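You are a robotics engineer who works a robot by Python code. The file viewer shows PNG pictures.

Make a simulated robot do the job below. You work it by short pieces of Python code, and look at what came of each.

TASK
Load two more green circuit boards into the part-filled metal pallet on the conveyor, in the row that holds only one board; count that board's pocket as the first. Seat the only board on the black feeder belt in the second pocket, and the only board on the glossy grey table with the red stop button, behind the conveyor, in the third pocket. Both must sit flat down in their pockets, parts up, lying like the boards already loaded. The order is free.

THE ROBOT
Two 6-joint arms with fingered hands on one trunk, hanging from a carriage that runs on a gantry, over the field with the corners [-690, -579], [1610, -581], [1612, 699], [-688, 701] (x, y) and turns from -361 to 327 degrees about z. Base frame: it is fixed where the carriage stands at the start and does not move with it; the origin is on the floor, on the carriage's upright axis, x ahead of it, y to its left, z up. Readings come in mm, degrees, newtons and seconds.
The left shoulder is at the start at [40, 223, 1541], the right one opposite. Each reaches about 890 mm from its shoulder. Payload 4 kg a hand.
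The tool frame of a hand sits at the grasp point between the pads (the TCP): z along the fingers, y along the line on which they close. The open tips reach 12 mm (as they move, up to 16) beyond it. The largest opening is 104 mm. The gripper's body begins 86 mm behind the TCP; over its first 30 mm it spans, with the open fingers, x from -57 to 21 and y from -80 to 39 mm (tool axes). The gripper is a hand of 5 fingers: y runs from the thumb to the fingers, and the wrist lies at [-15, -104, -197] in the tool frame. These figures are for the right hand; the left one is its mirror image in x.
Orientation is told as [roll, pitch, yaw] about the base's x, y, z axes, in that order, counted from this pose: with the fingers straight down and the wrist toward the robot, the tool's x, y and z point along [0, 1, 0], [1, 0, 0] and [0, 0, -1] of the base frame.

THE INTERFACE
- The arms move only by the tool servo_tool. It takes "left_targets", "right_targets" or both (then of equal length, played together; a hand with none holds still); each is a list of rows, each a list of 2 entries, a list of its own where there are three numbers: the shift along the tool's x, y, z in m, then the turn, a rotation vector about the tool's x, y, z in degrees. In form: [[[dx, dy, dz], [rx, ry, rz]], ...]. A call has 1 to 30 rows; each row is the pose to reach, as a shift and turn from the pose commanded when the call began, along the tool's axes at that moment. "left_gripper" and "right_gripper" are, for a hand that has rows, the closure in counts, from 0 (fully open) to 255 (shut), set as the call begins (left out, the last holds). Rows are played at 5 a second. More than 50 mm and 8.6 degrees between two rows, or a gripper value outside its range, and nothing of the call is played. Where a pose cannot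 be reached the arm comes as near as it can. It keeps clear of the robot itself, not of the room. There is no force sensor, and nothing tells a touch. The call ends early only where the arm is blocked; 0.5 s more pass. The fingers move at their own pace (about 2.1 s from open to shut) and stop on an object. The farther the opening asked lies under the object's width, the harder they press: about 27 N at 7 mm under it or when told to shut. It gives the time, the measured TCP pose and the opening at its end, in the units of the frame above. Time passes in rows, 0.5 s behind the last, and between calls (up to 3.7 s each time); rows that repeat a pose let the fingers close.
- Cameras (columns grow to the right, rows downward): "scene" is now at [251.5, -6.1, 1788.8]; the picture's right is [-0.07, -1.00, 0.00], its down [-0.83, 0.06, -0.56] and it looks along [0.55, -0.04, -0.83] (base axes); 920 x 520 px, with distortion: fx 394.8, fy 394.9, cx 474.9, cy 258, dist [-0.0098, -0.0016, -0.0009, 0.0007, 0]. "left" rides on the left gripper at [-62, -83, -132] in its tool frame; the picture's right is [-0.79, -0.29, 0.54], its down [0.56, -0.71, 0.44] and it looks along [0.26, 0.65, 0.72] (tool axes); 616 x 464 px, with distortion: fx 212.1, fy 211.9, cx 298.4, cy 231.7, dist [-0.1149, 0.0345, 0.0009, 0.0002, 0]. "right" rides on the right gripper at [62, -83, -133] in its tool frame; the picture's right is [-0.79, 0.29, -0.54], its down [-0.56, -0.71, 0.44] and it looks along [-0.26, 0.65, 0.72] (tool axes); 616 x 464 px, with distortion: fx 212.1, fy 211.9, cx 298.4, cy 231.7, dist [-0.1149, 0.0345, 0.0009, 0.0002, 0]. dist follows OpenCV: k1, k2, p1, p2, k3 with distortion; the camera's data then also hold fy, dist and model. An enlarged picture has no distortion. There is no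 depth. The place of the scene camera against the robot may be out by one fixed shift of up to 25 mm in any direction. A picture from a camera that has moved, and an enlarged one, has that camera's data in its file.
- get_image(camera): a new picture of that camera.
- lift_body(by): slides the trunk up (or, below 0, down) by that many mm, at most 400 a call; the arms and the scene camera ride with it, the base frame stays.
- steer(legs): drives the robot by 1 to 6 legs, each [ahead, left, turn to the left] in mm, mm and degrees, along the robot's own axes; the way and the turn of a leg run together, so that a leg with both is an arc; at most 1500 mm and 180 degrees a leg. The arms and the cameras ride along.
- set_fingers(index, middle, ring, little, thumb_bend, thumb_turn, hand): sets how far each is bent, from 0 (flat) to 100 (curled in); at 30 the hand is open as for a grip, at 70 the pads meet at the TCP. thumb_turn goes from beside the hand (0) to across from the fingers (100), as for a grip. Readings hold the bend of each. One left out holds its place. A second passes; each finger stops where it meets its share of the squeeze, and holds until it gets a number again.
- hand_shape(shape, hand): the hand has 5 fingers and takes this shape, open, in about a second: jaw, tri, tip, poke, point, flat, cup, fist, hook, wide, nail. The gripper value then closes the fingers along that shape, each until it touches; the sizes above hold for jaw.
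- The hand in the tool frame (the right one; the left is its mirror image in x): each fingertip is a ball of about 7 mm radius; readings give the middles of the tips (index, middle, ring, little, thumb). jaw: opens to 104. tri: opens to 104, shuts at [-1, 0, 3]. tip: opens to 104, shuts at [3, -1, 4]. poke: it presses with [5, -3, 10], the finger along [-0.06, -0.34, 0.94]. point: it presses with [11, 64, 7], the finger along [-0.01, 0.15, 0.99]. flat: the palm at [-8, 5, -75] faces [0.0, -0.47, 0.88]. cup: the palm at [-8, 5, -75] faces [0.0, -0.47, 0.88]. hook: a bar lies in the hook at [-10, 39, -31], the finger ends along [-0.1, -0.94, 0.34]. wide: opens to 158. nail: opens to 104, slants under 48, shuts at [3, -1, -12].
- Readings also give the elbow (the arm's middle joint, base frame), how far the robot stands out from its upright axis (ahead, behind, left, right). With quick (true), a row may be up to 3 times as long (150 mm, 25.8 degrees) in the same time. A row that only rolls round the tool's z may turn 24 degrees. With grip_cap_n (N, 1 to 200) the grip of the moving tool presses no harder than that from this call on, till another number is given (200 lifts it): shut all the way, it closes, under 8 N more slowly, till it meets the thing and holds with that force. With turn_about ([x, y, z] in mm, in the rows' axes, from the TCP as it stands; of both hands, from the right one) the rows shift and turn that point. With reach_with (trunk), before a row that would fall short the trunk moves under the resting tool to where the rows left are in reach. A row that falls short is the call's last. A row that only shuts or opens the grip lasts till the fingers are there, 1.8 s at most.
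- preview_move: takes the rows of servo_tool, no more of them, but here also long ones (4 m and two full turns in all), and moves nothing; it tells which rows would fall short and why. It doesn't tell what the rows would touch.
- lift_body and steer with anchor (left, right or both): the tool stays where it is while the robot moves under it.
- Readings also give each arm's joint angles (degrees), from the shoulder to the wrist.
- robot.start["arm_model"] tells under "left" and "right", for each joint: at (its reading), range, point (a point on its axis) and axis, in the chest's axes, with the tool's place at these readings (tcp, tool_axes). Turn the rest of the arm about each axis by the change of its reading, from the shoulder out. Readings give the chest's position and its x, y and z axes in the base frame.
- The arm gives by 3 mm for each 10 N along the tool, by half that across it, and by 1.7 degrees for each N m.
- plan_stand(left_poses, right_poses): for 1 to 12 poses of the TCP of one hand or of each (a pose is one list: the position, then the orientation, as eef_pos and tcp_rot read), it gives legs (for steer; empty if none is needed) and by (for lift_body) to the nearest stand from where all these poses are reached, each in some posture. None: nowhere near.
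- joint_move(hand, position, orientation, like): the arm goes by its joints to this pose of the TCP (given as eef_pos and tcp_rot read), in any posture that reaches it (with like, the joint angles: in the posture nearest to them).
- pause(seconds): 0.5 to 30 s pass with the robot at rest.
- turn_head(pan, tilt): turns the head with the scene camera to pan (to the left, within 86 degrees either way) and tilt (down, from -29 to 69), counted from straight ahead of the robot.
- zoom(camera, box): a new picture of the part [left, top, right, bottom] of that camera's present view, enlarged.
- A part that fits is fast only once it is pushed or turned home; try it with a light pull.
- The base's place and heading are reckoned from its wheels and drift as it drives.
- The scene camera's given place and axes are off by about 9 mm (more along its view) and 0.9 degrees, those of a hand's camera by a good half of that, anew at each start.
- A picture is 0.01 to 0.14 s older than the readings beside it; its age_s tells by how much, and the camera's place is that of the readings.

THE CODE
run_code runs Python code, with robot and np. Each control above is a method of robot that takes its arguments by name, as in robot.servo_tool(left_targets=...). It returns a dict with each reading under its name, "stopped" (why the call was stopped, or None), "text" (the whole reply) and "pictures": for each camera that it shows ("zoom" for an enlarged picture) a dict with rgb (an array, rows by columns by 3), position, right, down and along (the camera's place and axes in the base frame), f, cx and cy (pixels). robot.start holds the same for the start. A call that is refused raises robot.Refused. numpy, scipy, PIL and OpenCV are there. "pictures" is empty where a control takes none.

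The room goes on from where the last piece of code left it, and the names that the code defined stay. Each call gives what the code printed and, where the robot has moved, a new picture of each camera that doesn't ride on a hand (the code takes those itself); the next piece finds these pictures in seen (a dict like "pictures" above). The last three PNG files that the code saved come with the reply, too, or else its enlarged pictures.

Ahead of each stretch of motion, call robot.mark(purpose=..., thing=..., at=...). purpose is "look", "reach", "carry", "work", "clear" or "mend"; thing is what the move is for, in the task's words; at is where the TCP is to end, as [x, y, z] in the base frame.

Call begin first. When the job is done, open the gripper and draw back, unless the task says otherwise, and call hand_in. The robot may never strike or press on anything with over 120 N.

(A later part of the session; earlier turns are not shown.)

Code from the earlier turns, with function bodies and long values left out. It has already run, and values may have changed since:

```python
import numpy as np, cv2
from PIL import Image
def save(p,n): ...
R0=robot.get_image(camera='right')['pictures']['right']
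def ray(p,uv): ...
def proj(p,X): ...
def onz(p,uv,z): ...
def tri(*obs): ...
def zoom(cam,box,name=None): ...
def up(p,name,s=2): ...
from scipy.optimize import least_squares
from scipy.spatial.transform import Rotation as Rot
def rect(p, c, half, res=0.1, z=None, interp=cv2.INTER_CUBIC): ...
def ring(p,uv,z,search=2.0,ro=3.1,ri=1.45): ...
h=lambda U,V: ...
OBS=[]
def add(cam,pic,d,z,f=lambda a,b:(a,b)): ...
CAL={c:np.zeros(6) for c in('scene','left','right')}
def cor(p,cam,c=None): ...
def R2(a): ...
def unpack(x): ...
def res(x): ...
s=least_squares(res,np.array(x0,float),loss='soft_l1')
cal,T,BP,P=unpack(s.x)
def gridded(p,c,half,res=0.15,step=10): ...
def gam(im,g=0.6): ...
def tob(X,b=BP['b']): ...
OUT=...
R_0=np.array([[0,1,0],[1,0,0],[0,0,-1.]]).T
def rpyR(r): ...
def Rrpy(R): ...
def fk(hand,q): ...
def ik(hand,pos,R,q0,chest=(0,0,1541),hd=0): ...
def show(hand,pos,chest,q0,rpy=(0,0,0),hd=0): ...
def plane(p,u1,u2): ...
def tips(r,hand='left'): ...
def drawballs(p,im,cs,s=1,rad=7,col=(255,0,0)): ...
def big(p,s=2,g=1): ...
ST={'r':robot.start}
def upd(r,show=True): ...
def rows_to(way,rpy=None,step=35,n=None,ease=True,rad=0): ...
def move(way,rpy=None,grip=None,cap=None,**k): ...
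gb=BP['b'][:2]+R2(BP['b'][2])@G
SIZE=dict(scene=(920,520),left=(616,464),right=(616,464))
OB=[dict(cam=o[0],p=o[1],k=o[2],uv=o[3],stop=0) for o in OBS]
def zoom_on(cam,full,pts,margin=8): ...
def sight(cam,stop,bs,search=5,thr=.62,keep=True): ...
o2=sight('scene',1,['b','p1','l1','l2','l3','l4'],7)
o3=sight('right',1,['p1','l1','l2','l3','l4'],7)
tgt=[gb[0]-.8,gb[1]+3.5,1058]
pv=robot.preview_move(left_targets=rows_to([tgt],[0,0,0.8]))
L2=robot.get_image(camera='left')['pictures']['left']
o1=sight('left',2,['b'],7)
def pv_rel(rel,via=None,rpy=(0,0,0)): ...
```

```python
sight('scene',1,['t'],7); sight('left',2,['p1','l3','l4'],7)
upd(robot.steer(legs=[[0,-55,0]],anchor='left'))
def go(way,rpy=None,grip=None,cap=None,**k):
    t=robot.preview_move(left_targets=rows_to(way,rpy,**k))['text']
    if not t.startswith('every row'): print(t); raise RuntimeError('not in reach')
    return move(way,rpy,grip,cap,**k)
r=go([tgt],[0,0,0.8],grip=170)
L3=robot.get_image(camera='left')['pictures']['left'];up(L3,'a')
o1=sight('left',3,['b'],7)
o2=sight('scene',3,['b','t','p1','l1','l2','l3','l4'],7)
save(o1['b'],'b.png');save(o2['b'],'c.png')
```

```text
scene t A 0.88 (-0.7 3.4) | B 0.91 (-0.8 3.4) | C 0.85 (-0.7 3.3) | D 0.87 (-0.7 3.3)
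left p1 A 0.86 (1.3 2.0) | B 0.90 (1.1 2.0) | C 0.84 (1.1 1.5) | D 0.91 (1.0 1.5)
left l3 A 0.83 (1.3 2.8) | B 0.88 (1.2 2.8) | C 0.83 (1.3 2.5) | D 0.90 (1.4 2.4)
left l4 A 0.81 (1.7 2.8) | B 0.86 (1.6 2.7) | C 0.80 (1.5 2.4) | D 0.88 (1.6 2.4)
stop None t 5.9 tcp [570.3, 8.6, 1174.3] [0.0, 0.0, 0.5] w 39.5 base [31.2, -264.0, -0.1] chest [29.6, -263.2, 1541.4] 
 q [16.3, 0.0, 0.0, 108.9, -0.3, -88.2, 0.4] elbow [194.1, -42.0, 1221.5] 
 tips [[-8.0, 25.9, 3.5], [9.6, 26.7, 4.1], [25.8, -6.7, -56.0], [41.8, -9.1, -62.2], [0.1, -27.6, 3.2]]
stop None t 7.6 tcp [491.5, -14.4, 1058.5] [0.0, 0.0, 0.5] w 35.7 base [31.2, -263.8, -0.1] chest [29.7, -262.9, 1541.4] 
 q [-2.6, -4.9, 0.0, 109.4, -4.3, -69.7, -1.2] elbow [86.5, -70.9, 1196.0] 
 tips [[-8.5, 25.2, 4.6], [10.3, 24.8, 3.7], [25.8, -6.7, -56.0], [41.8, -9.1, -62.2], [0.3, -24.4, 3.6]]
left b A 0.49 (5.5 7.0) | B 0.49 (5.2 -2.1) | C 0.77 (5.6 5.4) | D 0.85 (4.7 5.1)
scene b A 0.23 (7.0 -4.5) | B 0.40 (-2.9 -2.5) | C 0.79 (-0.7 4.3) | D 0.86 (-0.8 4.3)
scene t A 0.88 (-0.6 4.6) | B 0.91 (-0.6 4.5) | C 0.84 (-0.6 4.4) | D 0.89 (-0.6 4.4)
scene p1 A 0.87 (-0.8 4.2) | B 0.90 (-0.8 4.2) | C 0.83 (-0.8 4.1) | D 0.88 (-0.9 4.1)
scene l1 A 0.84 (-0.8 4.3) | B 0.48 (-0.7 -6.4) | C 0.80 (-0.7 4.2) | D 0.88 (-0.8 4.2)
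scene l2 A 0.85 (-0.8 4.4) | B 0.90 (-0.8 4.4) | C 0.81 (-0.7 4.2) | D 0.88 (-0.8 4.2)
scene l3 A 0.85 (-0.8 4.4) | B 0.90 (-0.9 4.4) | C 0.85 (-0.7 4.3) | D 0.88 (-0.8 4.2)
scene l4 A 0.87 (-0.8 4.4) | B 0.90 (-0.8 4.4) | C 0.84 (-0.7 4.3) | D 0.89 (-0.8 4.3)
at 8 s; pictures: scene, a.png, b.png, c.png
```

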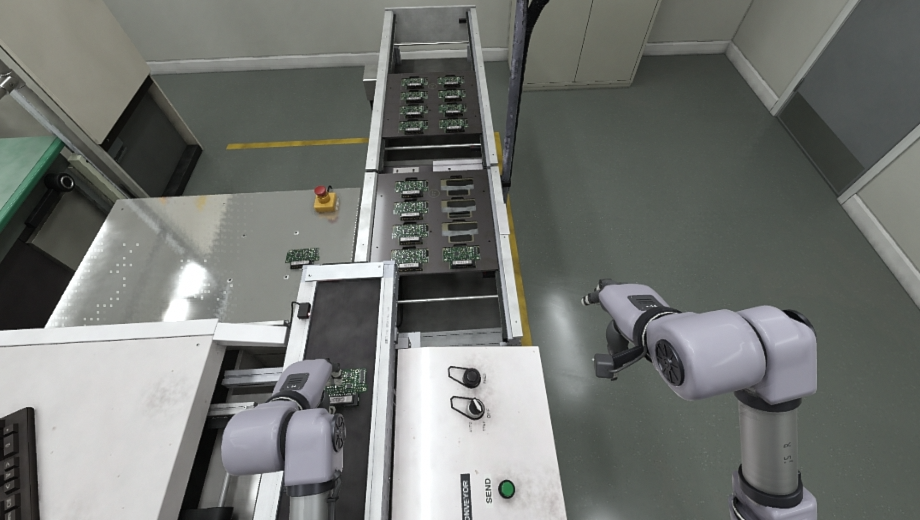

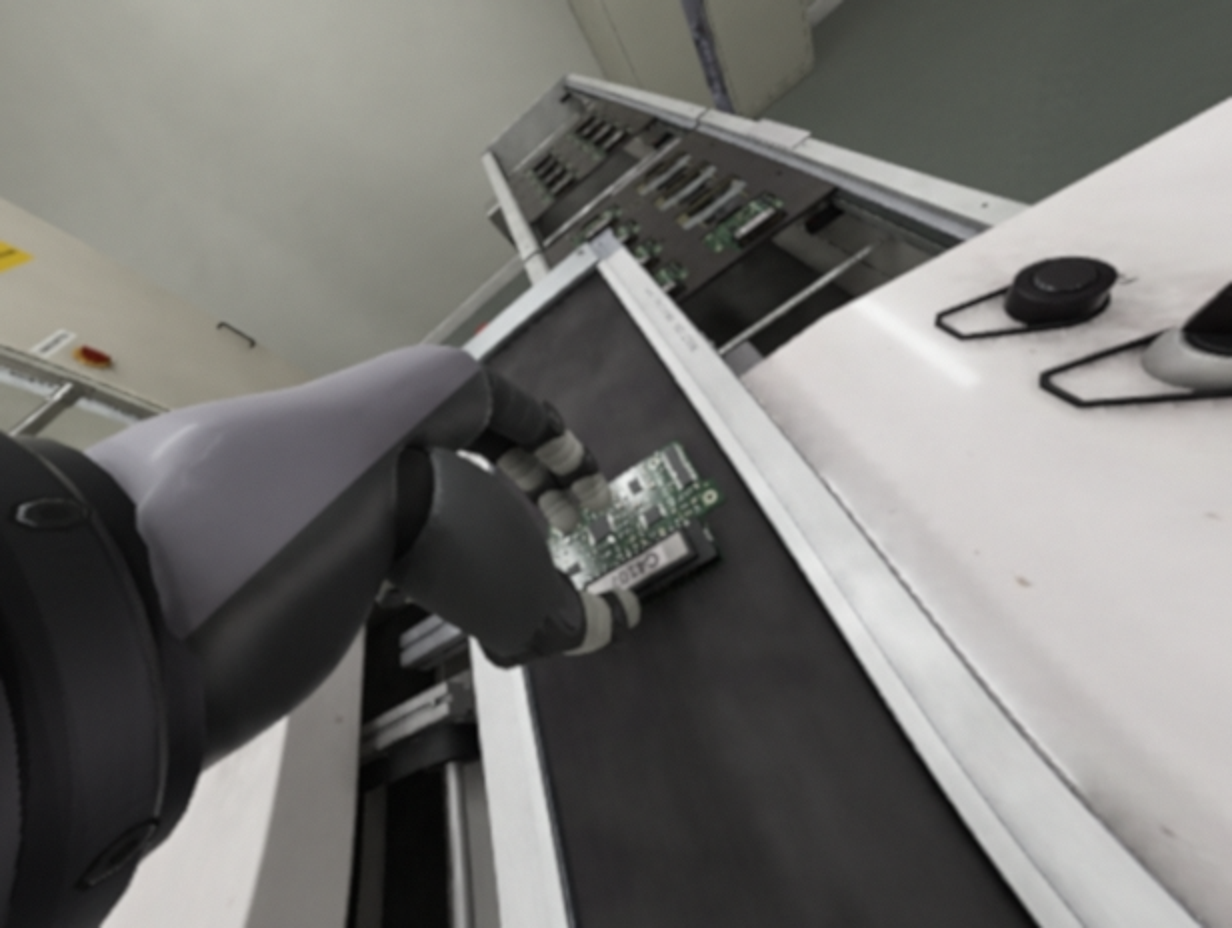

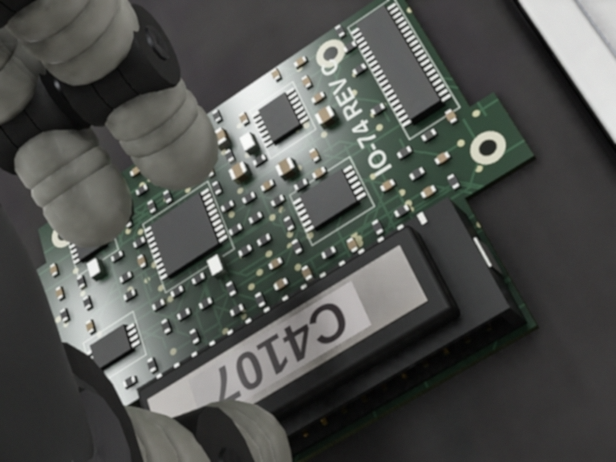

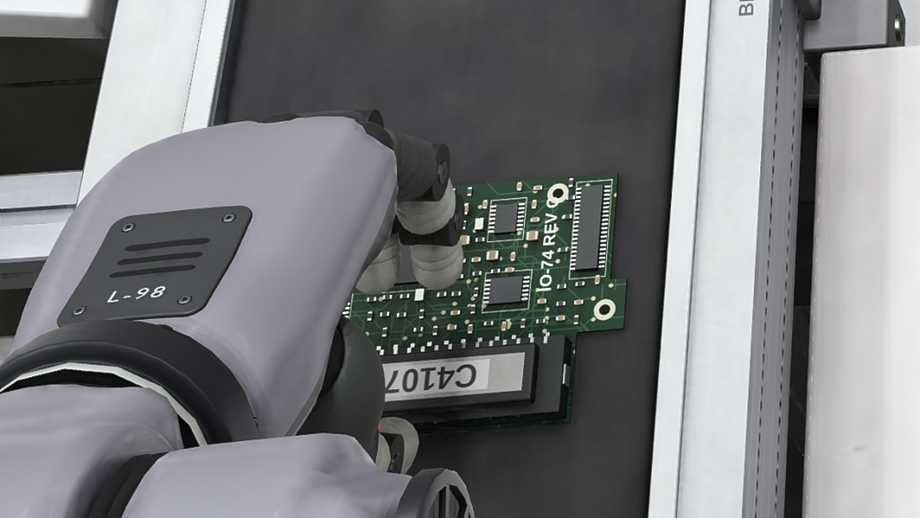

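```python
r3=ST['r']
sight('left',3,['p1'],12,.7); sight('right',3,['p1','l1','l2','l3','l4'],7)
STAND={0:0,1:1,2:1,3:2}
def bundle(verbose=True):
    stops=sorted({(o['cam'],o['stop']) for o in OB});stands=sorted(set(STAND.values()))[1:]
    n0=len(s.x)
    def up2(x):
        nz={k:x[n0+6*i:n0+6*i+6] for i,k in enumerate(stops)};m=n0+6*len(stops)
        od={k:x[m+3*i:m+3*i+3] for i,k in enumerate(stands)};od[0]=np.zeros(3)
        return nz,od
    pics={}
    for o in OB: pics.setdefault(id(o['p']),[]).append(o)
    def f(x):
        cal,T,BP,P=unpack(x);nz,od=up2(x);r=[]
        for os_ in pics.values():
            o=os_[0];q=cor(o['p'],o['cam'],cal[o['cam']]+nz[o['cam'],o['stop']]);d=od[STAND[o['stop']]]
            X=np.array([P[a['k']] for a in os_]);X[:,:2]=(X[:,:2]-[700,0])@R2(d[2]).T+[700,0]+d[:2]
            r+=list(((proj(q,X)-np.array([a['uv'] for a in os_]))/np.array([[0.35 if a['k'][-1] in 'ABCD' else 0.8] for a in os_])).ravel())
        r+=list(cal['scene']/[10,10,12,.55,.55,.55])+list(cal['left']/[3,3,4,.3,.3,.3])+list(cal['right']/[3,3,4,.3,.3,.3])
        for k in stops: r+=list(nz[k]/([.4,.4,.4,.03,.03,.03] if k[0]=='scene' else [.4,.4,.4,.12,.12,.12]))
        for k in stands: r+=list(od[k]/[4,4,.2])
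        return np.array(r)
    ss=least_squares(f,np.r_[s.x,np.zeros(6*len(stops)+3*len(stands))],loss='soft_l1',x_scale='jac',max_nfev=40)
    cal,T,BP,P=unpack(ss.x);nz,od=up2(ss.x)
    sd=np.sqrt(np.diag(np.linalg.inv(ss.jac.T@ss.jac)))
    if verbose:
        print(cal,T,od,sep='\n');[print(b,BP[b]) for b in BP];[print(k,nz[k]) for k in nz];print('rms',np.sqrt(np.mean(ss.fun**2)),np.abs(ss.fun).max());print(sd[:32])
    return cal,T,BP,P,nz,od
cal,T,BP,P,NZ,OD=bundle();CAL.update(cal)
T3=tips(r3)
zl=zoom('left',[255,215,365,330]);zs=zoom('scene',[305,358,385,412])
Image.fromarray(drawballs(cor(zl,'left'),big(zl,2,.7),T3[[0,1,4]],2)).save('a.png')
Image.fromarray(drawballs(cor(zs,'scene'),big(zs,2,.7),T3[[0,1,4]],2)).save('b.png')
```

```text
left p1 A 0.83 (9.0 2.1) | B 0.88 (8.5 2.2) | C 0.83 (8.7 1.2) | D 0.90 (8.2 1.1)
right p1 A 0.40 (-3.5 -5.7) | B 0.35 (-5.3 -4.3) | C 0.84 (1.1 6.0) | D 0.90 (0.9 6.0)
right l1 A 0.44 (2.0 7.0) | B 0.56 (1.9 7.0) | C 0.81 (2.0 7.0) | D 0.91 (1.7 7.0)
right l2 A 0.48 (2.7 7.0) | B 0.57 (2.6 7.0) | C 0.82 (2.7 7.0) | D 0.91 (2.4 7.0)
right l3 A 0.53 (-7.0 5.4) | B 0.53 (3.0 7.0) | C 0.76 (2.9 7.0) | D 0.88 (2.6 7.0)
right l4 A 0.54 (-6.1 5.3) | B 0.58 (3.7 7.0) | C 0.79 (3.6 7.0) | D 0.87 (3.2 6.9)
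{'scene': array([-11.85,   1.29,  11.71,   0.06,   0.27,   0.11]), 'left': array([ 4.87,  0.61, -0.41,  0.1 , -0.18, -0.38]), 'right': array([ 0.5 , -3.27, -2.07, -0.29,  0.18,  0.52])}
{'B': array([0., 0.]), 'D': array([  0.  , -91.49]), 'A': array([36.79, -4.97]), 'C': array([ 36.84, -74.54])}
{1: array([ 0.75, -0.82, -0.  ]), 2: array([ 0.63, -1.36, -0.01]), 0: array([0., 0., 0.])}
b [ 511.67   30.55    0.7  1006.52]
t [1001.3   276.78    2.07  750.52]
p1 [ 907.71 -219.76   -0.12  846.76]
l1 [907.91 -72.59  -0.13 846.76]
l2 [999.19 -72.78  -0.11 846.76]
l3 [1090.52  -72.98   -0.12  846.76]
l4 [1181.89  -73.13   -0.11  846.76]
('left', 0) [-0.16  0.18 -0.01  0.02  0.05  0.01]
('left', 1) [-0.19 -0.18 -0.2  -0.   -0.03 -0.04]
('left', 2) [ 0.27  0.03  0.79  0.02 -0.1   0.03]
('left', 3) [ 0.15 -0.02 -0.19 -0.02  0.04 -0.04]
('right', 0) [ 0.13 -0.14 -0.11  0.03  0.    0.15]
('right', 1) [-0.05  0.27 -0.06 -0.01 -0.07 -0.03]
('right', 3) [-0.07 -0.13  0.16 -0.06  0.11 -0.03]
('scene', 0) [ 0.28 -0.02  0.05 -0.01 -0.    0.  ]
('scene', 1) [-0.16  0.    0.    0.01 -0.01 -0.  ]
('scene', 3) [-0.1   0.02 -0.05  0.    0.01 -0.  ]
rms 0.45500239186367153 5.75462618461188
[3.51 3.1  3.54 0.05 0.13 0.18 4.16 2.32 2.99 0.14 0.12 0.17 2.32 3.92 3.25 0.14 0.13 0.18 0.32 0.13 0.04 0.13 0.26 3.44 3.86 3.68 2.99 3.4  0.22 3.8  4.18
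 0.23]
at 8 s; pictures: a.png, b.png
```

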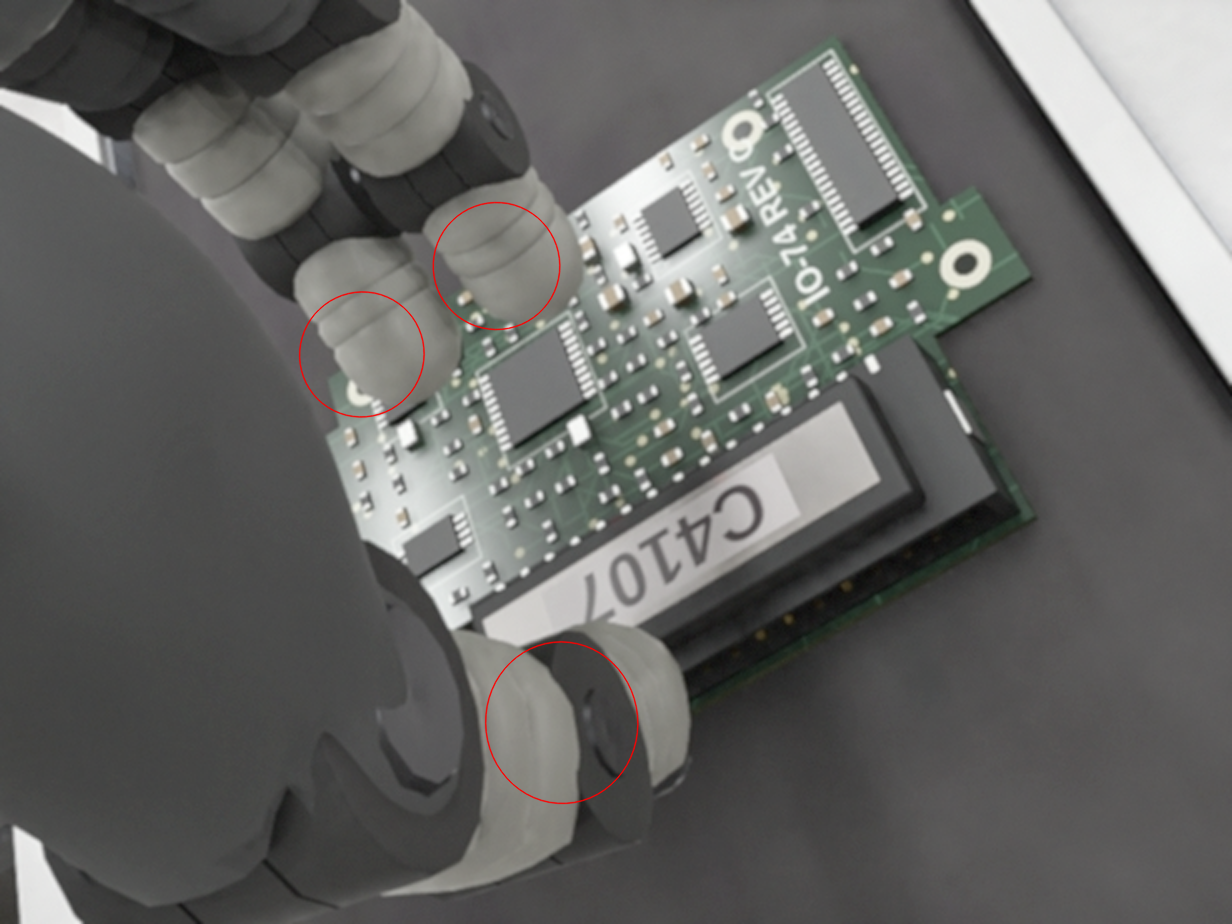

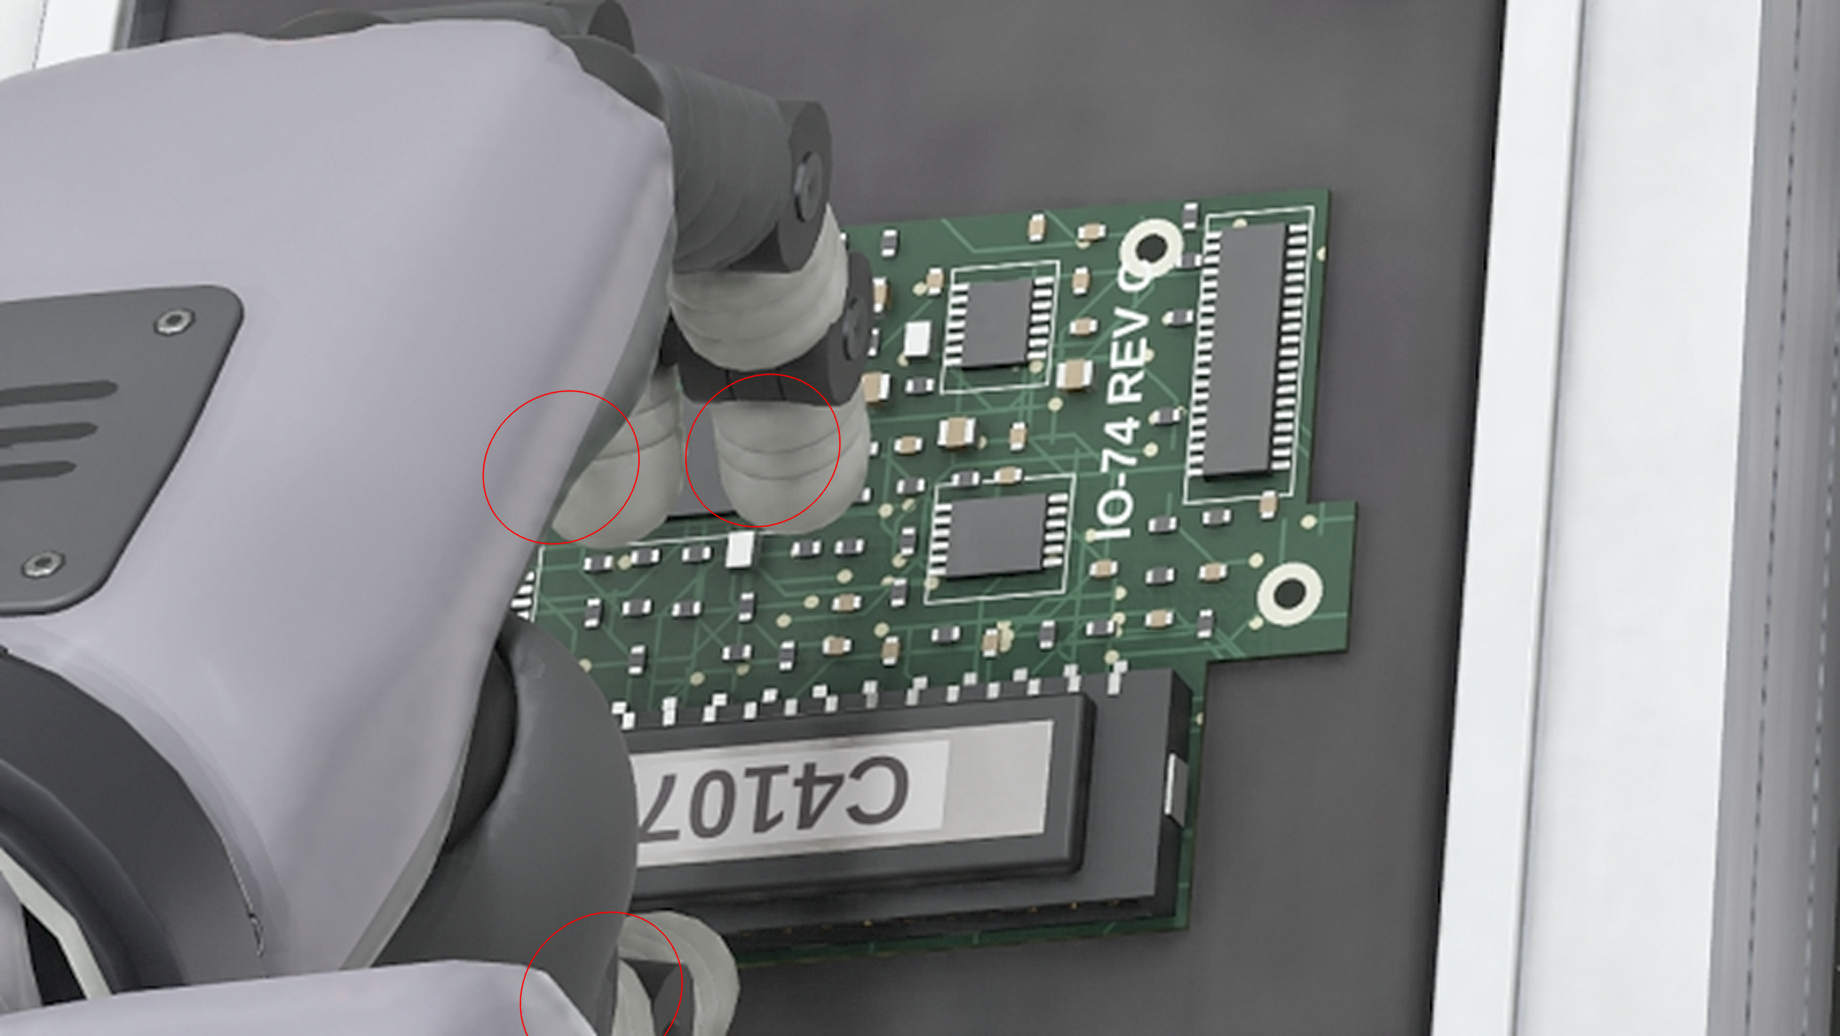

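```python
OB=[o for o in OB if not(o['cam']=='right' and o['stop']==3)]
def odo(X,stand): 
    d=OD[stand];X=np.array(X,float);X[...,:2]=(X[...,:2]-[700,0])@R2(d[2]).T+[700,0]+d[:2];return X
sight('right',3,['p1','l1','l2','l3','l4'],6)
cal,T,BP,P,NZ,OD=bundle();CAL.update(cal)
cl=cor(zl,'left',CAL['left']+NZ['left',3]);cs=cor(zs,'scene',CAL['scene']+NZ['scene',3])
for n,a,b,i in[('index',(522,262),(793,463),0),('middle',(398,347),(612,478),1)]:
    X,e=tri((cl,h(*a)),(cs,h(*b)));print(n,X,e,'reading',T3[i],X-T3[i])
bb=BP['b'].copy();bb[:2]=odo(np.r_[bb[:2],0],2)[:2]
for n,a,b in[('C',(743,131),(1151,247)),('D',(965,264),(1290,594)),('corner',(1032,276),(1348,650)),('lab fr',(843,403),(1053,720)),('lab nr',(880,478),(1046,831)),('low fr',(912,336),(1172,669)),('low nr',(998,489),(1154,895)),('brd nr',(1036,518),(1189,927))]:
    X,e=tri((cl,h(*a)),(cs,h(*b)));print(n,X,e,tob(X,bb))
print(r3['left_eef_pos'])
```

```text
right p1 A 0.51 (2.4 3.7) | B 0.72 (0.2 0.5) | C 0.88 (0.5 0.1) | D 0.92 (0.5 0.1)
right l1 A 0.87 (0.5 0.9) | B 0.92 (0.3 0.8) | C 0.87 (0.4 0.6) | D 0.94 (0.4 0.5)
right l2 A 0.85 (0.9 0.9) | B 0.91 (0.7 0.8) | C 0.87 (0.7 0.6) | D 0.94 (0.7 0.5)
right l3 A 0.83 (1.0 0.9) | B 0.90 (0.8 0.8) | C 0.87 (0.8 0.6) | D 0.91 (0.8 0.4)
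right l4 A 0.80 (1.3 1.2) | B 0.87 (1.1 1.1) | C 0.84 (1.1 1.0) | D 0.89 (1.1 0.9)
{'scene': array([-11.88,   1.5 ,  11.99,   0.07,   0.27,   0.1 ]), 'left': array([ 4.94,  0.58, -0.53,  0.1 , -0.18, -0.38]), 'right': array([ 0.46, -3.39, -1.97, -0.29,  0.18,  0.53])}
{'B': array([0., 0.]), 'D': array([  0.  , -91.42]), 'A': array([36.77, -4.97]), 'C': array([ 36.81, -74.49])}
{1: array([ 0.74, -0.97, -0.  ]), 2: array([ 0.43, -1.54, -0.01]), 0: array([0., 0., 0.])}
b [ 511.66   30.5     0.71 1006.83]
t [1000.92  276.55    2.08  751.1 ]
p1 [ 907.39 -219.58   -0.1   847.31]
l1 [907.55 -72.53  -0.11 847.31]
l2 [998.8  -72.73  -0.1  847.31]
l3 [1090.06  -72.94   -0.1   847.31]
l4 [1181.37  -73.05   -0.1   847.31]
('left', 0) [-0.15  0.17  0.02  0.02  0.05  0.01]
('left', 1) [-0.17 -0.18 -0.19 -0.01 -0.04 -0.04]
('left', 2) [ 0.26  0.    0.81  0.02 -0.11  0.03]
('left', 3) [ 0.14  0.02 -0.24 -0.02  0.05 -0.04]
('right', 0) [ 0.12 -0.1  -0.22  0.03  0.01  0.14]
('right', 1) [-0.06  0.29 -0.17 -0.01 -0.06 -0.04]
('right', 3) [-0.04 -0.19  0.58 -0.07  0.09 -0.01]
('scene', 0) [ 0.3  -0.07  0.09 -0.01 -0.    0.  ]
('scene', 1) [-0.16 -0.03  0.04  0.01 -0.01 -0.  ]
('scene', 3) [-0.11  0.11 -0.12  0.    0.01 -0.  ]
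rms 0.46638036747967804 5.785531368989203
[3.55 3.14 3.53 0.05 0.13 0.18 4.22 2.32 2.99 0.13 0.12 0.17 2.31 4.   3.24 0.14 0.13 0.18 0.32 0.13 0.04 0.13 0.26 3.46 3.88 3.7  3.01 3.44 0.22 3.82 4.2
 0.23]
index [ 515.4  -25.7 1053.2] [0.1, 0.1] reading [ 516.77  -22.68 1053.9 ] [-1.37 -3.02 -0.7 ]
middle [ 515.1   -8.3 1053.2] [0.2, 0.2] reading [ 516.21   -3.88 1054.8 ] [-1.11 -4.42 -1.6 ]
C [ 550.1  -45.  1006.2] [0.0, 0.0] [ 37.08 -74.48  -0.63]
D [ 513.2  -62.4 1006.9] [0.1, 0.1] [ -0.03 -91.42   0.07]
corner [ 507.4  -68.6 1006.2] [0.2, 0.2] [ -5.91 -97.54  -0.63]
lab fr [ 498.6  -43.7 1020. ] [0.1, 0.1] [-14.4  -72.54  13.17]
lab nr [ 487.6  -44.2 1021.3] [0.2, 0.2] [-25.4  -72.9   14.47]
low fr [ 504.1  -53.6 1014.9] [0.1, 0.1] [ -9.02 -82.5    8.07]
low nr [ 481.9  -54.3 1016.8] [0.0, 0.0] [-31.23 -82.93   9.97]
brd nr [ 481.7  -54.7 1005. ] [0.2, 0.2] [-31.43 -83.33  -1.83]
[491.5, -14.4, 1058.5]
at 8 s; pictures: 116_zoom.png, 117_zoom.png, 118_zoom.png
```

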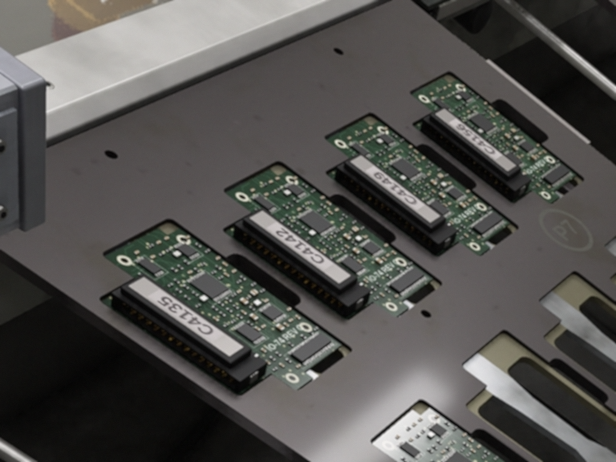

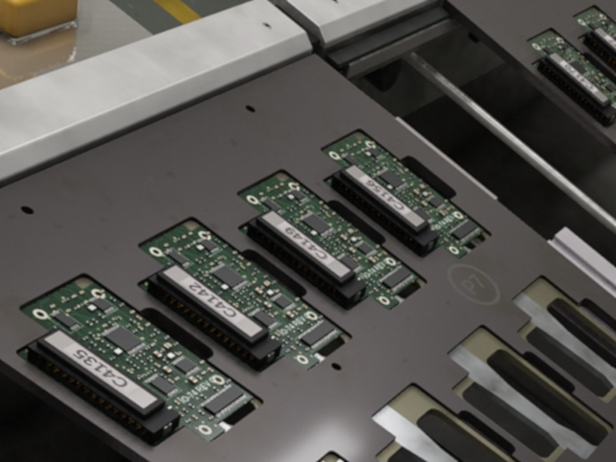

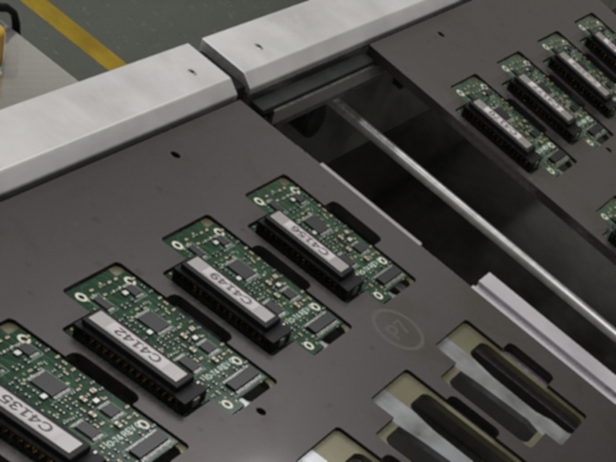

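```python
def Rc(p): return np.stack([p['right'],p['down'],p['along']],1)
WOFF=np.array([0,3.7,0])
CAL0={k:v.copy() for k,v in CAL.items()}
CAL['left']=CAL0['left']+np.r_[Rc(zl).T@WOFF,0,0,0];CAL['scene']=CAL0['scene']+np.r_[Rc(zs).T@WOFF,0,0,0];CAL['right']=CAL0['right']+np.r_[Rc(R0).T@WOFF,0,0,0]
P={k:v+WOFF for k,v in P.items()}
for b in BP: BP[b][1]+=3.7
SC=91.42/93.51;OUT=OUT*SC
robot.mark(purpose='reach',thing='green circuit board on the black feeder belt',at=[492.3,-17.,1021.])
r=go([[492.3,-17,1021]],[0,0,0.7],n=4)
zl4=zoom('left',[255,215,375,335]);zs4=zoom('scene',[305,358,385,412])
T4=tips(r)
Image.fromarray(drawballs(cor(zl4,'left'),big(zl4,2,.7),T4[[0,1,4]],2)).save('a.png')
Image.fromarray(drawballs(cor(zs4,'scene'),big(zs4,1,.7),T4[[0,1,4]],1)).save('b.png')
```

```text
stop None t 8.7 tcp [493.3, -15.6, 1022.1] [0.0, -0.2, 1.0] w 35.8 base [31.2, -263.7, -0.1] chest [29.7, -262.8, 1541.5] 
 q [-3.5, -4.8, 0.0, 103.4, -4.8, -62.6, -0.2] elbow [78.8, -70.6, 1198.4] 
 tips [[-8.1, 23.7, 4.4], [10.3, 24.8, 3.7], [25.8, -6.7, -56.0], [41.8, -9.1, -62.2], [0.3, -24.4, 3.6]]
at 9 s; pictures: scene, a.png, b.png
```

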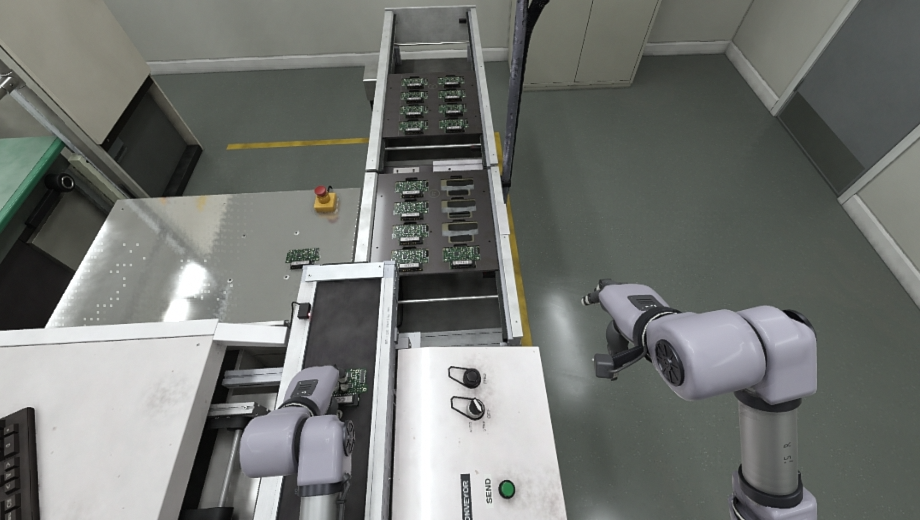

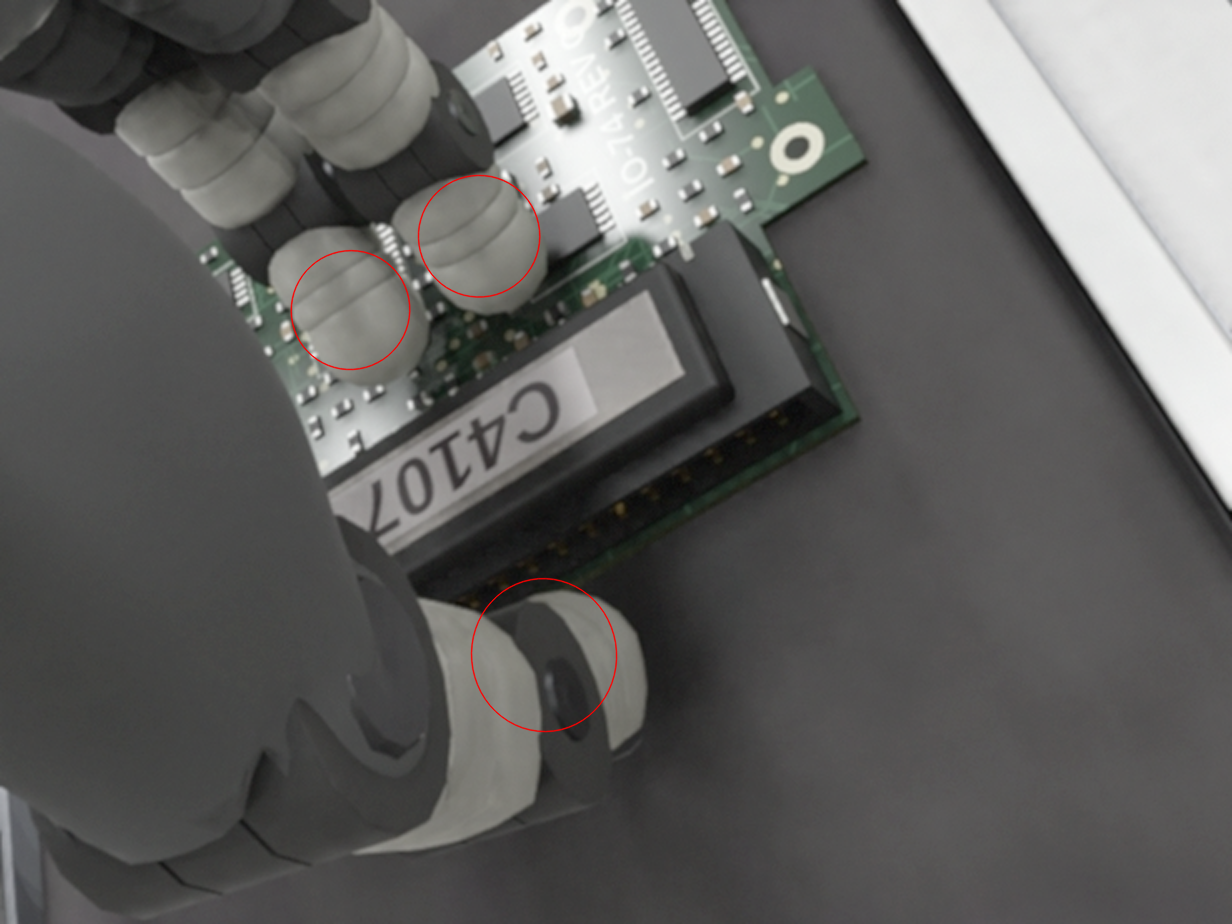

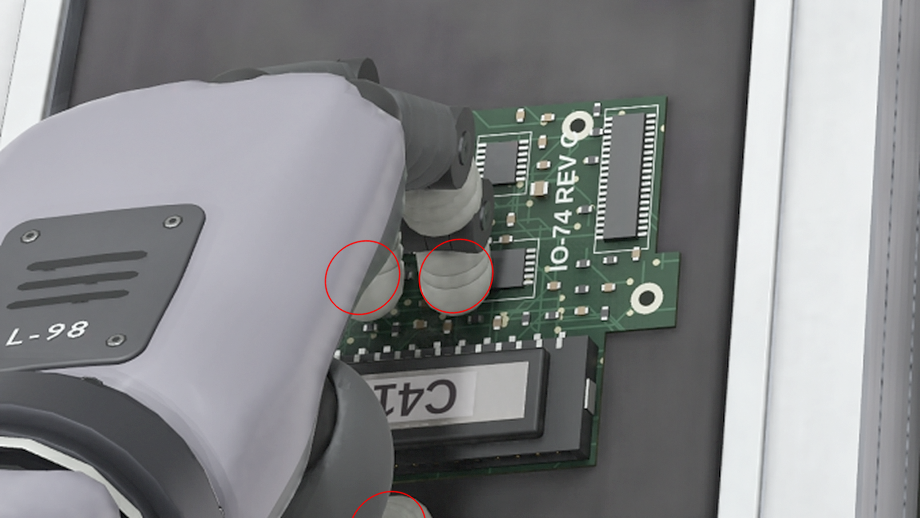

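```python
cl=cor(zl4,'left');cs=cor(zs4,'scene',CAL['scene']+NZ['scene',3])
for n,a,b in[('index',(489,252),(455,279)),('middle',(366,322),(364,285)),('C',(577,15),(577,125)),('D',(797,148),(646,297)),('corner',(866,160),(676,326)),('lab fr',(648,291),(528,361)),('lab nr',(685,373),(524,417))]:
    X,e=tri((cl,h(*a)),(cs,b));print(n,X,e)
print(T4)
```

```text
index [ 517.6  -22.  1013.6] [0.1, 0.1]
middle [ 517.1   -4.8 1015.8] [0.2, 0.2]
C [ 550.8  -40.9 1003.6] [0.1, 0.1]
D [ 514.5  -57.9 1002.6] [0.1, 0.1]
corner [ 508.5  -64.1 1001.9] [0.1, 0.1]
lab fr [ 499.7  -38.9 1015.9] [0.0, 0.0]
lab nr [ 488.9  -39.1 1015.8] [0.1, 0.1]
[[ 517.15  -23.28 1017.78]
 [ 517.93   -4.87 1018.49]
 [ 485.96   10.08 1078.08]
 [ 483.25   26.03 1084.27]
 [ 468.91  -15.73 1018.41]]
at 9 s; pictures: none, as the robot has not moved
```

```python
M=dict(A=(36.77,-4.97,0),B=(0,0,0),C=(36.81,-74.49,0),D=(0,-91.42,0),fr=(41.7,-92.5,0),tf=(9.07,-97.4,0),tn=(-6.1,-97.4,0),inn=(-6.15,-83.85,0),nr=(-31.9,-83.6,0),lfr=(-14.4,-72.6,13.2),lnr=(-25.2,-72.6,13.2),lfl=(-14.4,-20.0,13.2),lnl=(-25.2,-20.0,13.2))
GC=np.array([-20.1,-48.9,0])
def place(x,pts): return (np.array(pts,float)-GC)@Rot.from_euler('xyz',x[3:],degrees=True).as_matrix().T+x[:3]
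def pnp(views,x0,tilt=.3,model=None):
    model=model or M
    def f(x):
        r=[]
        for c,obs in views: r+=list(((proj(c,place(x,[model[k] for k in obs]))-np.array(list(obs.values())))/.5).ravel())
        return np.r_[r,x[3:5]/tilt]
    q=least_squares(f,np.array(x0,float),loss='soft_l1');sd=np.sqrt(np.diag(np.linalg.inv(q.jac.T@q.jac)))
    print('pose',q.x,'sd',sd,'rms px %.2f'%(.5*np.sqrt(np.mean(q.fun**2))));return q.x
H=lambda d:{k:h(*v) for k,v in d.items()}
o3=H(dict(C=(743,131),D=(965,264),fr=(836,37),tf=(975,186),tn=(1032,276),inn=(929,336),nr=(1036,518),lfr=(843,403),lnr=(880,478)))
o4=H(dict(C=(577,15),D=(797,148),tf=(811,66),tn=(866,160),inn=(761,224),nr=(858,417),lfr=(648,291),lnr=(685,373)))
x3=pnp([(cor(zl,'left'),o3)],[492,-16,1006,0,0,0]);x4=pnp([(cor(zl4,'left'),o4)],[492,-16,1006,0,0,0])
print(np.array(r3['left_eef_pos'])-x3[:3],np.array(r['left_eef_pos'])-x4[:3])
```

```text
pose [ 493.09  -15.99 1006.65    0.09    0.22    0.59] sd [0.46 0.13 0.85 0.28 0.3  0.14] rms px 0.88
pose [ 492.41  -15.97 1005.04    0.15   -0.04    0.22] sd [0.39 0.14 0.57 0.28 0.21 0.16] rms px 0.39
[-1.59  1.59 51.85] [ 0.89  0.37 17.06]
at 9 s; pictures: none, as the robot has not moved
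```

```python
def rel(d,rot=(0,0,0),n=2,grip=None,cap=None,hold=0,prof=None):
    # d, rot in base axes
    R0_=rpyR(ST['r']['left_tcp_rot']);d=R0_.T@np.array(d,float)/1000;rv=R0_.T@np.array(rot,float)
    ks=prof if prof is not None else np.arange(1,n+1)/n
    rows=[[list(d*k),list(rv*k)] for k in ks]+[[list(d),list(rv)]]*hold
    kw=dict(left_targets=rows)
    if grip is not None: kw['left_gripper']=int(grip)
    if cap is not None: kw['grip_cap_n']=cap
    return upd(robot.servo_tool(**kw))
rel([-.8,-.5,-2.5],[0,0,-.4],n=1)
r=rel([0,0,0],n=1,grip=255,cap=16)
zl5=zoom('left',[255,200,375,335]);zs5=zoom('scene',[305,358,385,412])
Image.fromarray(big(zl5,2,.7)).save('a.png');Image.fromarray(big(zs5,1,.7)).save('b.png')
```

```text
stop None t 9.4 tcp [494.7, -15.3, 1023.5] [0.0, -0.4, 0.6] w 35.8 base [31.2, -263.7, -0.1] chest [30.3, -262.8, 1541.4] 
 q [-3.5, -4.7, 0.0, 103.3, -4.4, -62.4, -0.6] elbow [78.4, -69.4, 1196.3] 
 tips [[-8.0, 23.0, 3.8], [10.0, 24.3, 3.1], [25.8, -6.7, -56.0], [41.8, -9.1, -62.2], [0.3, -24.4, 3.6]]
stop None t 10.5 tcp [496.3, -16.6, 1023.8] [-0.2, -0.8, 0.6] w 16.2 base [31.2, -263.8, -0.1] chest [30.7, -262.9, 1541.3] 
 q [-3.4, -4.7, 0.0, 103.3, -4.3, -62.3, -0.6] elbow [79.7, -67.0, 1196.0] 
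 tips [[-6.8, 13.3, 5.2], [9.9, 12.6, 5.1], [25.8, -6.7, -56.0], [41.8, -9.1, -62.2], [0.3, -20.7, 3.3]]
at 10 s; pictures: scene, a.png, b.png
```

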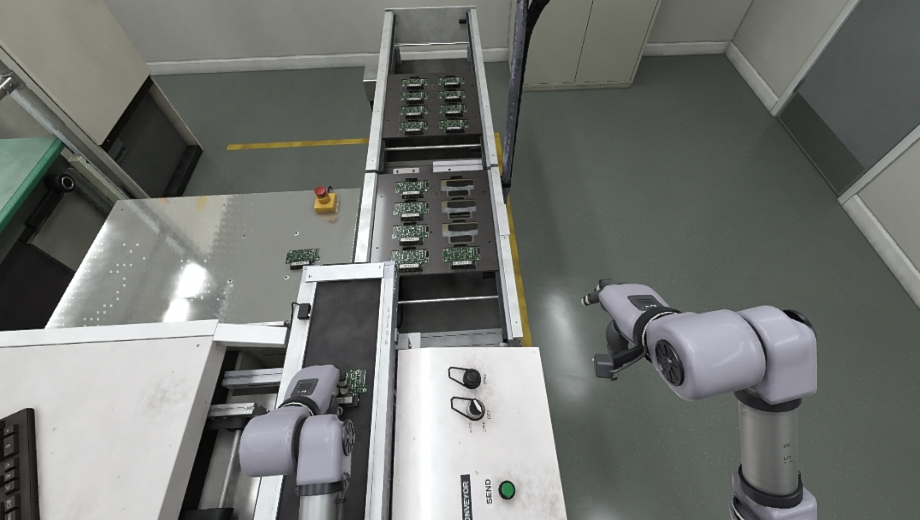

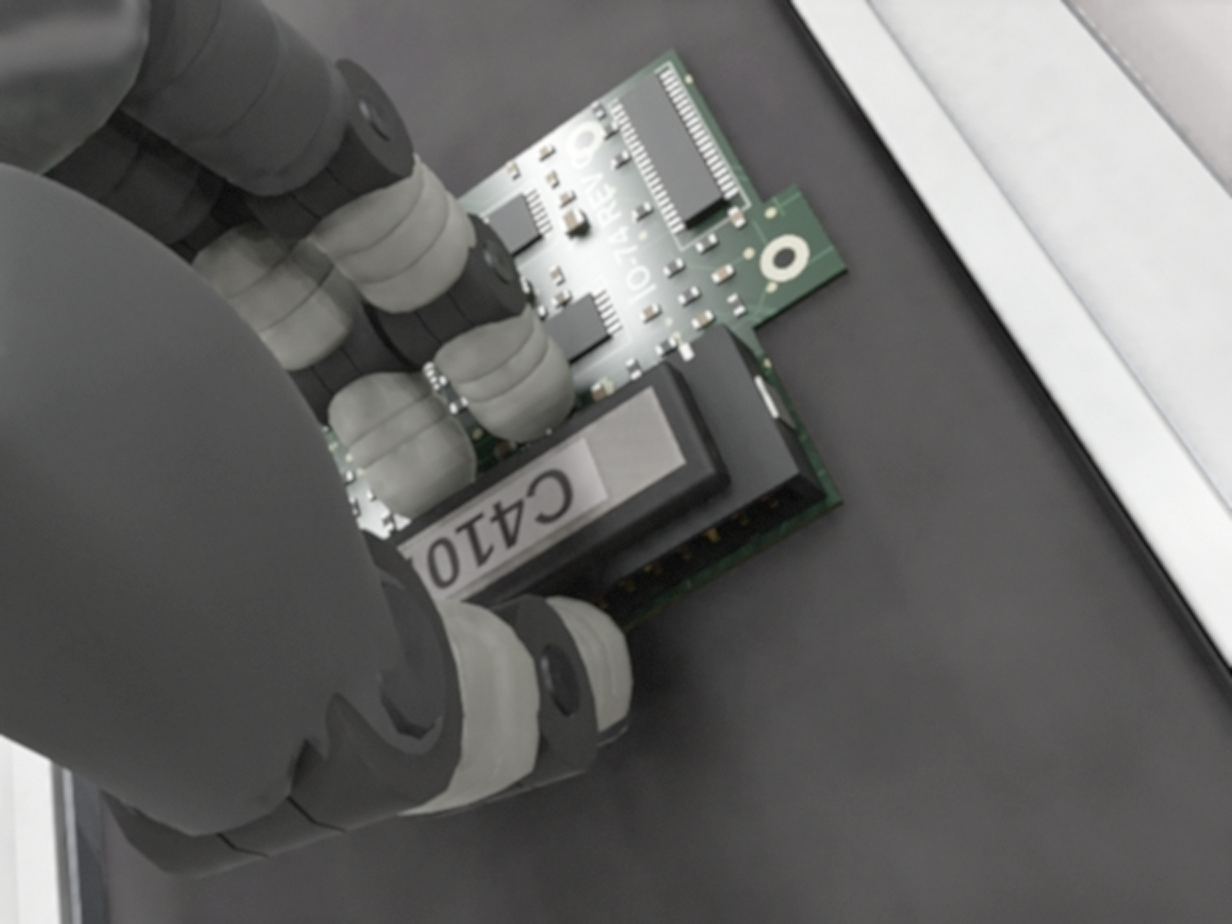

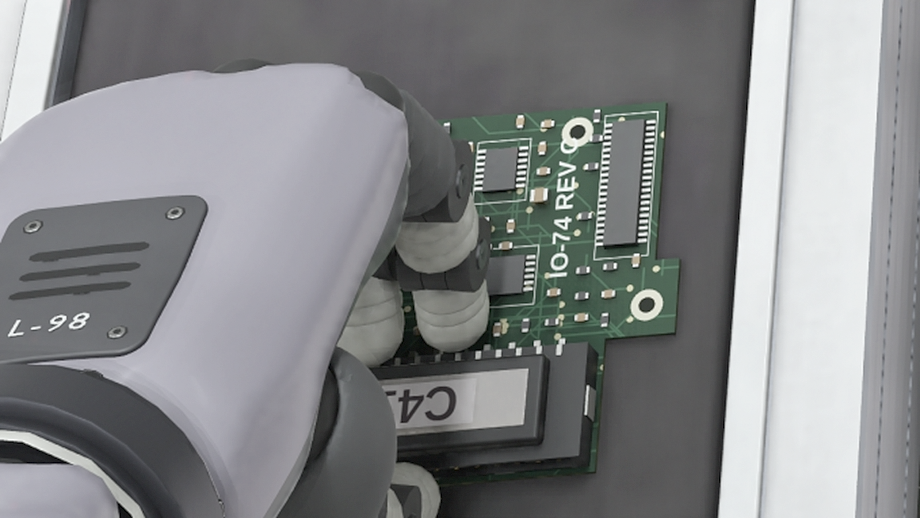

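```python
r5=ST['r']
o5=H(dict(C=(583,140),D=(784,257),fr=(672,49),tf=(796,184),tn=(848,268),inn=(753,329),nr=(843,501),lfr=(651,387),lnr=(686,463)))
x5=pnp([(cor(zl5,'left'),o5)],[492,-16,1006,0,0,0],tilt=3)
def intool(x,r):
    R=rpyR(r['left_tcp_rot']);Rb=Rot.from_euler('xyz',x[3:],degrees=True).as_matrix()
    # the board as it would lie with the tool at orientation 0,0,0, relative to the TCP
    Q=R_0@R.T
    return np.r_[Q@(x[:3]-r['left_eef_pos']),Rot.from_matrix(Q@Rb).as_euler('xyz',degrees=True)]
print(intool(x5,r5))
robot.mark(purpose='carry',thing='green circuit board from the feeder belt, to the second pocket',at=[979.,-265.,864.])
r=rel([0,0,85],prof=[.05,.12,.25,.5,.8,1])
zl6=zoom('left',[255,200,375,335]);zs6=zoom('scene',[290,350,380,412])
Image.fromarray(big(zl6,2,.7)).save('a.png');Image.fromarray(big(zs6,1,.7)).save('b.png')
```

```text
pose [ 491.95  -16.42 1008.86    0.63    0.58    0.87] sd [0.51 0.16 0.84 0.44 0.29 0.16] rms px 0.39
[ -4.56   0.28 -14.88   0.83   1.38   0.27]
stop None t 12.2 tcp [492.9, -18.6, 1103.4] [0.0, 0.2, 0.5] w 12.5 base [31.2, -263.7, -0.1] chest [30.0, -263.1, 1541.3] 
 q [-0.1, -6.2, 0.0, 115.4, -5.3, -78.3, -2.3] elbow [98.6, -78.4, 1198.1] 
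 tips [[-5.5, 12.2, 4.2], [10.2, 10.7, 3.8], [26.6, -4.8, -64.3], [42.1, -8.3, -70.4], [0.1, -18.7, 3.1]]
at 12 s; pictures: scene, a.png, b.png
```

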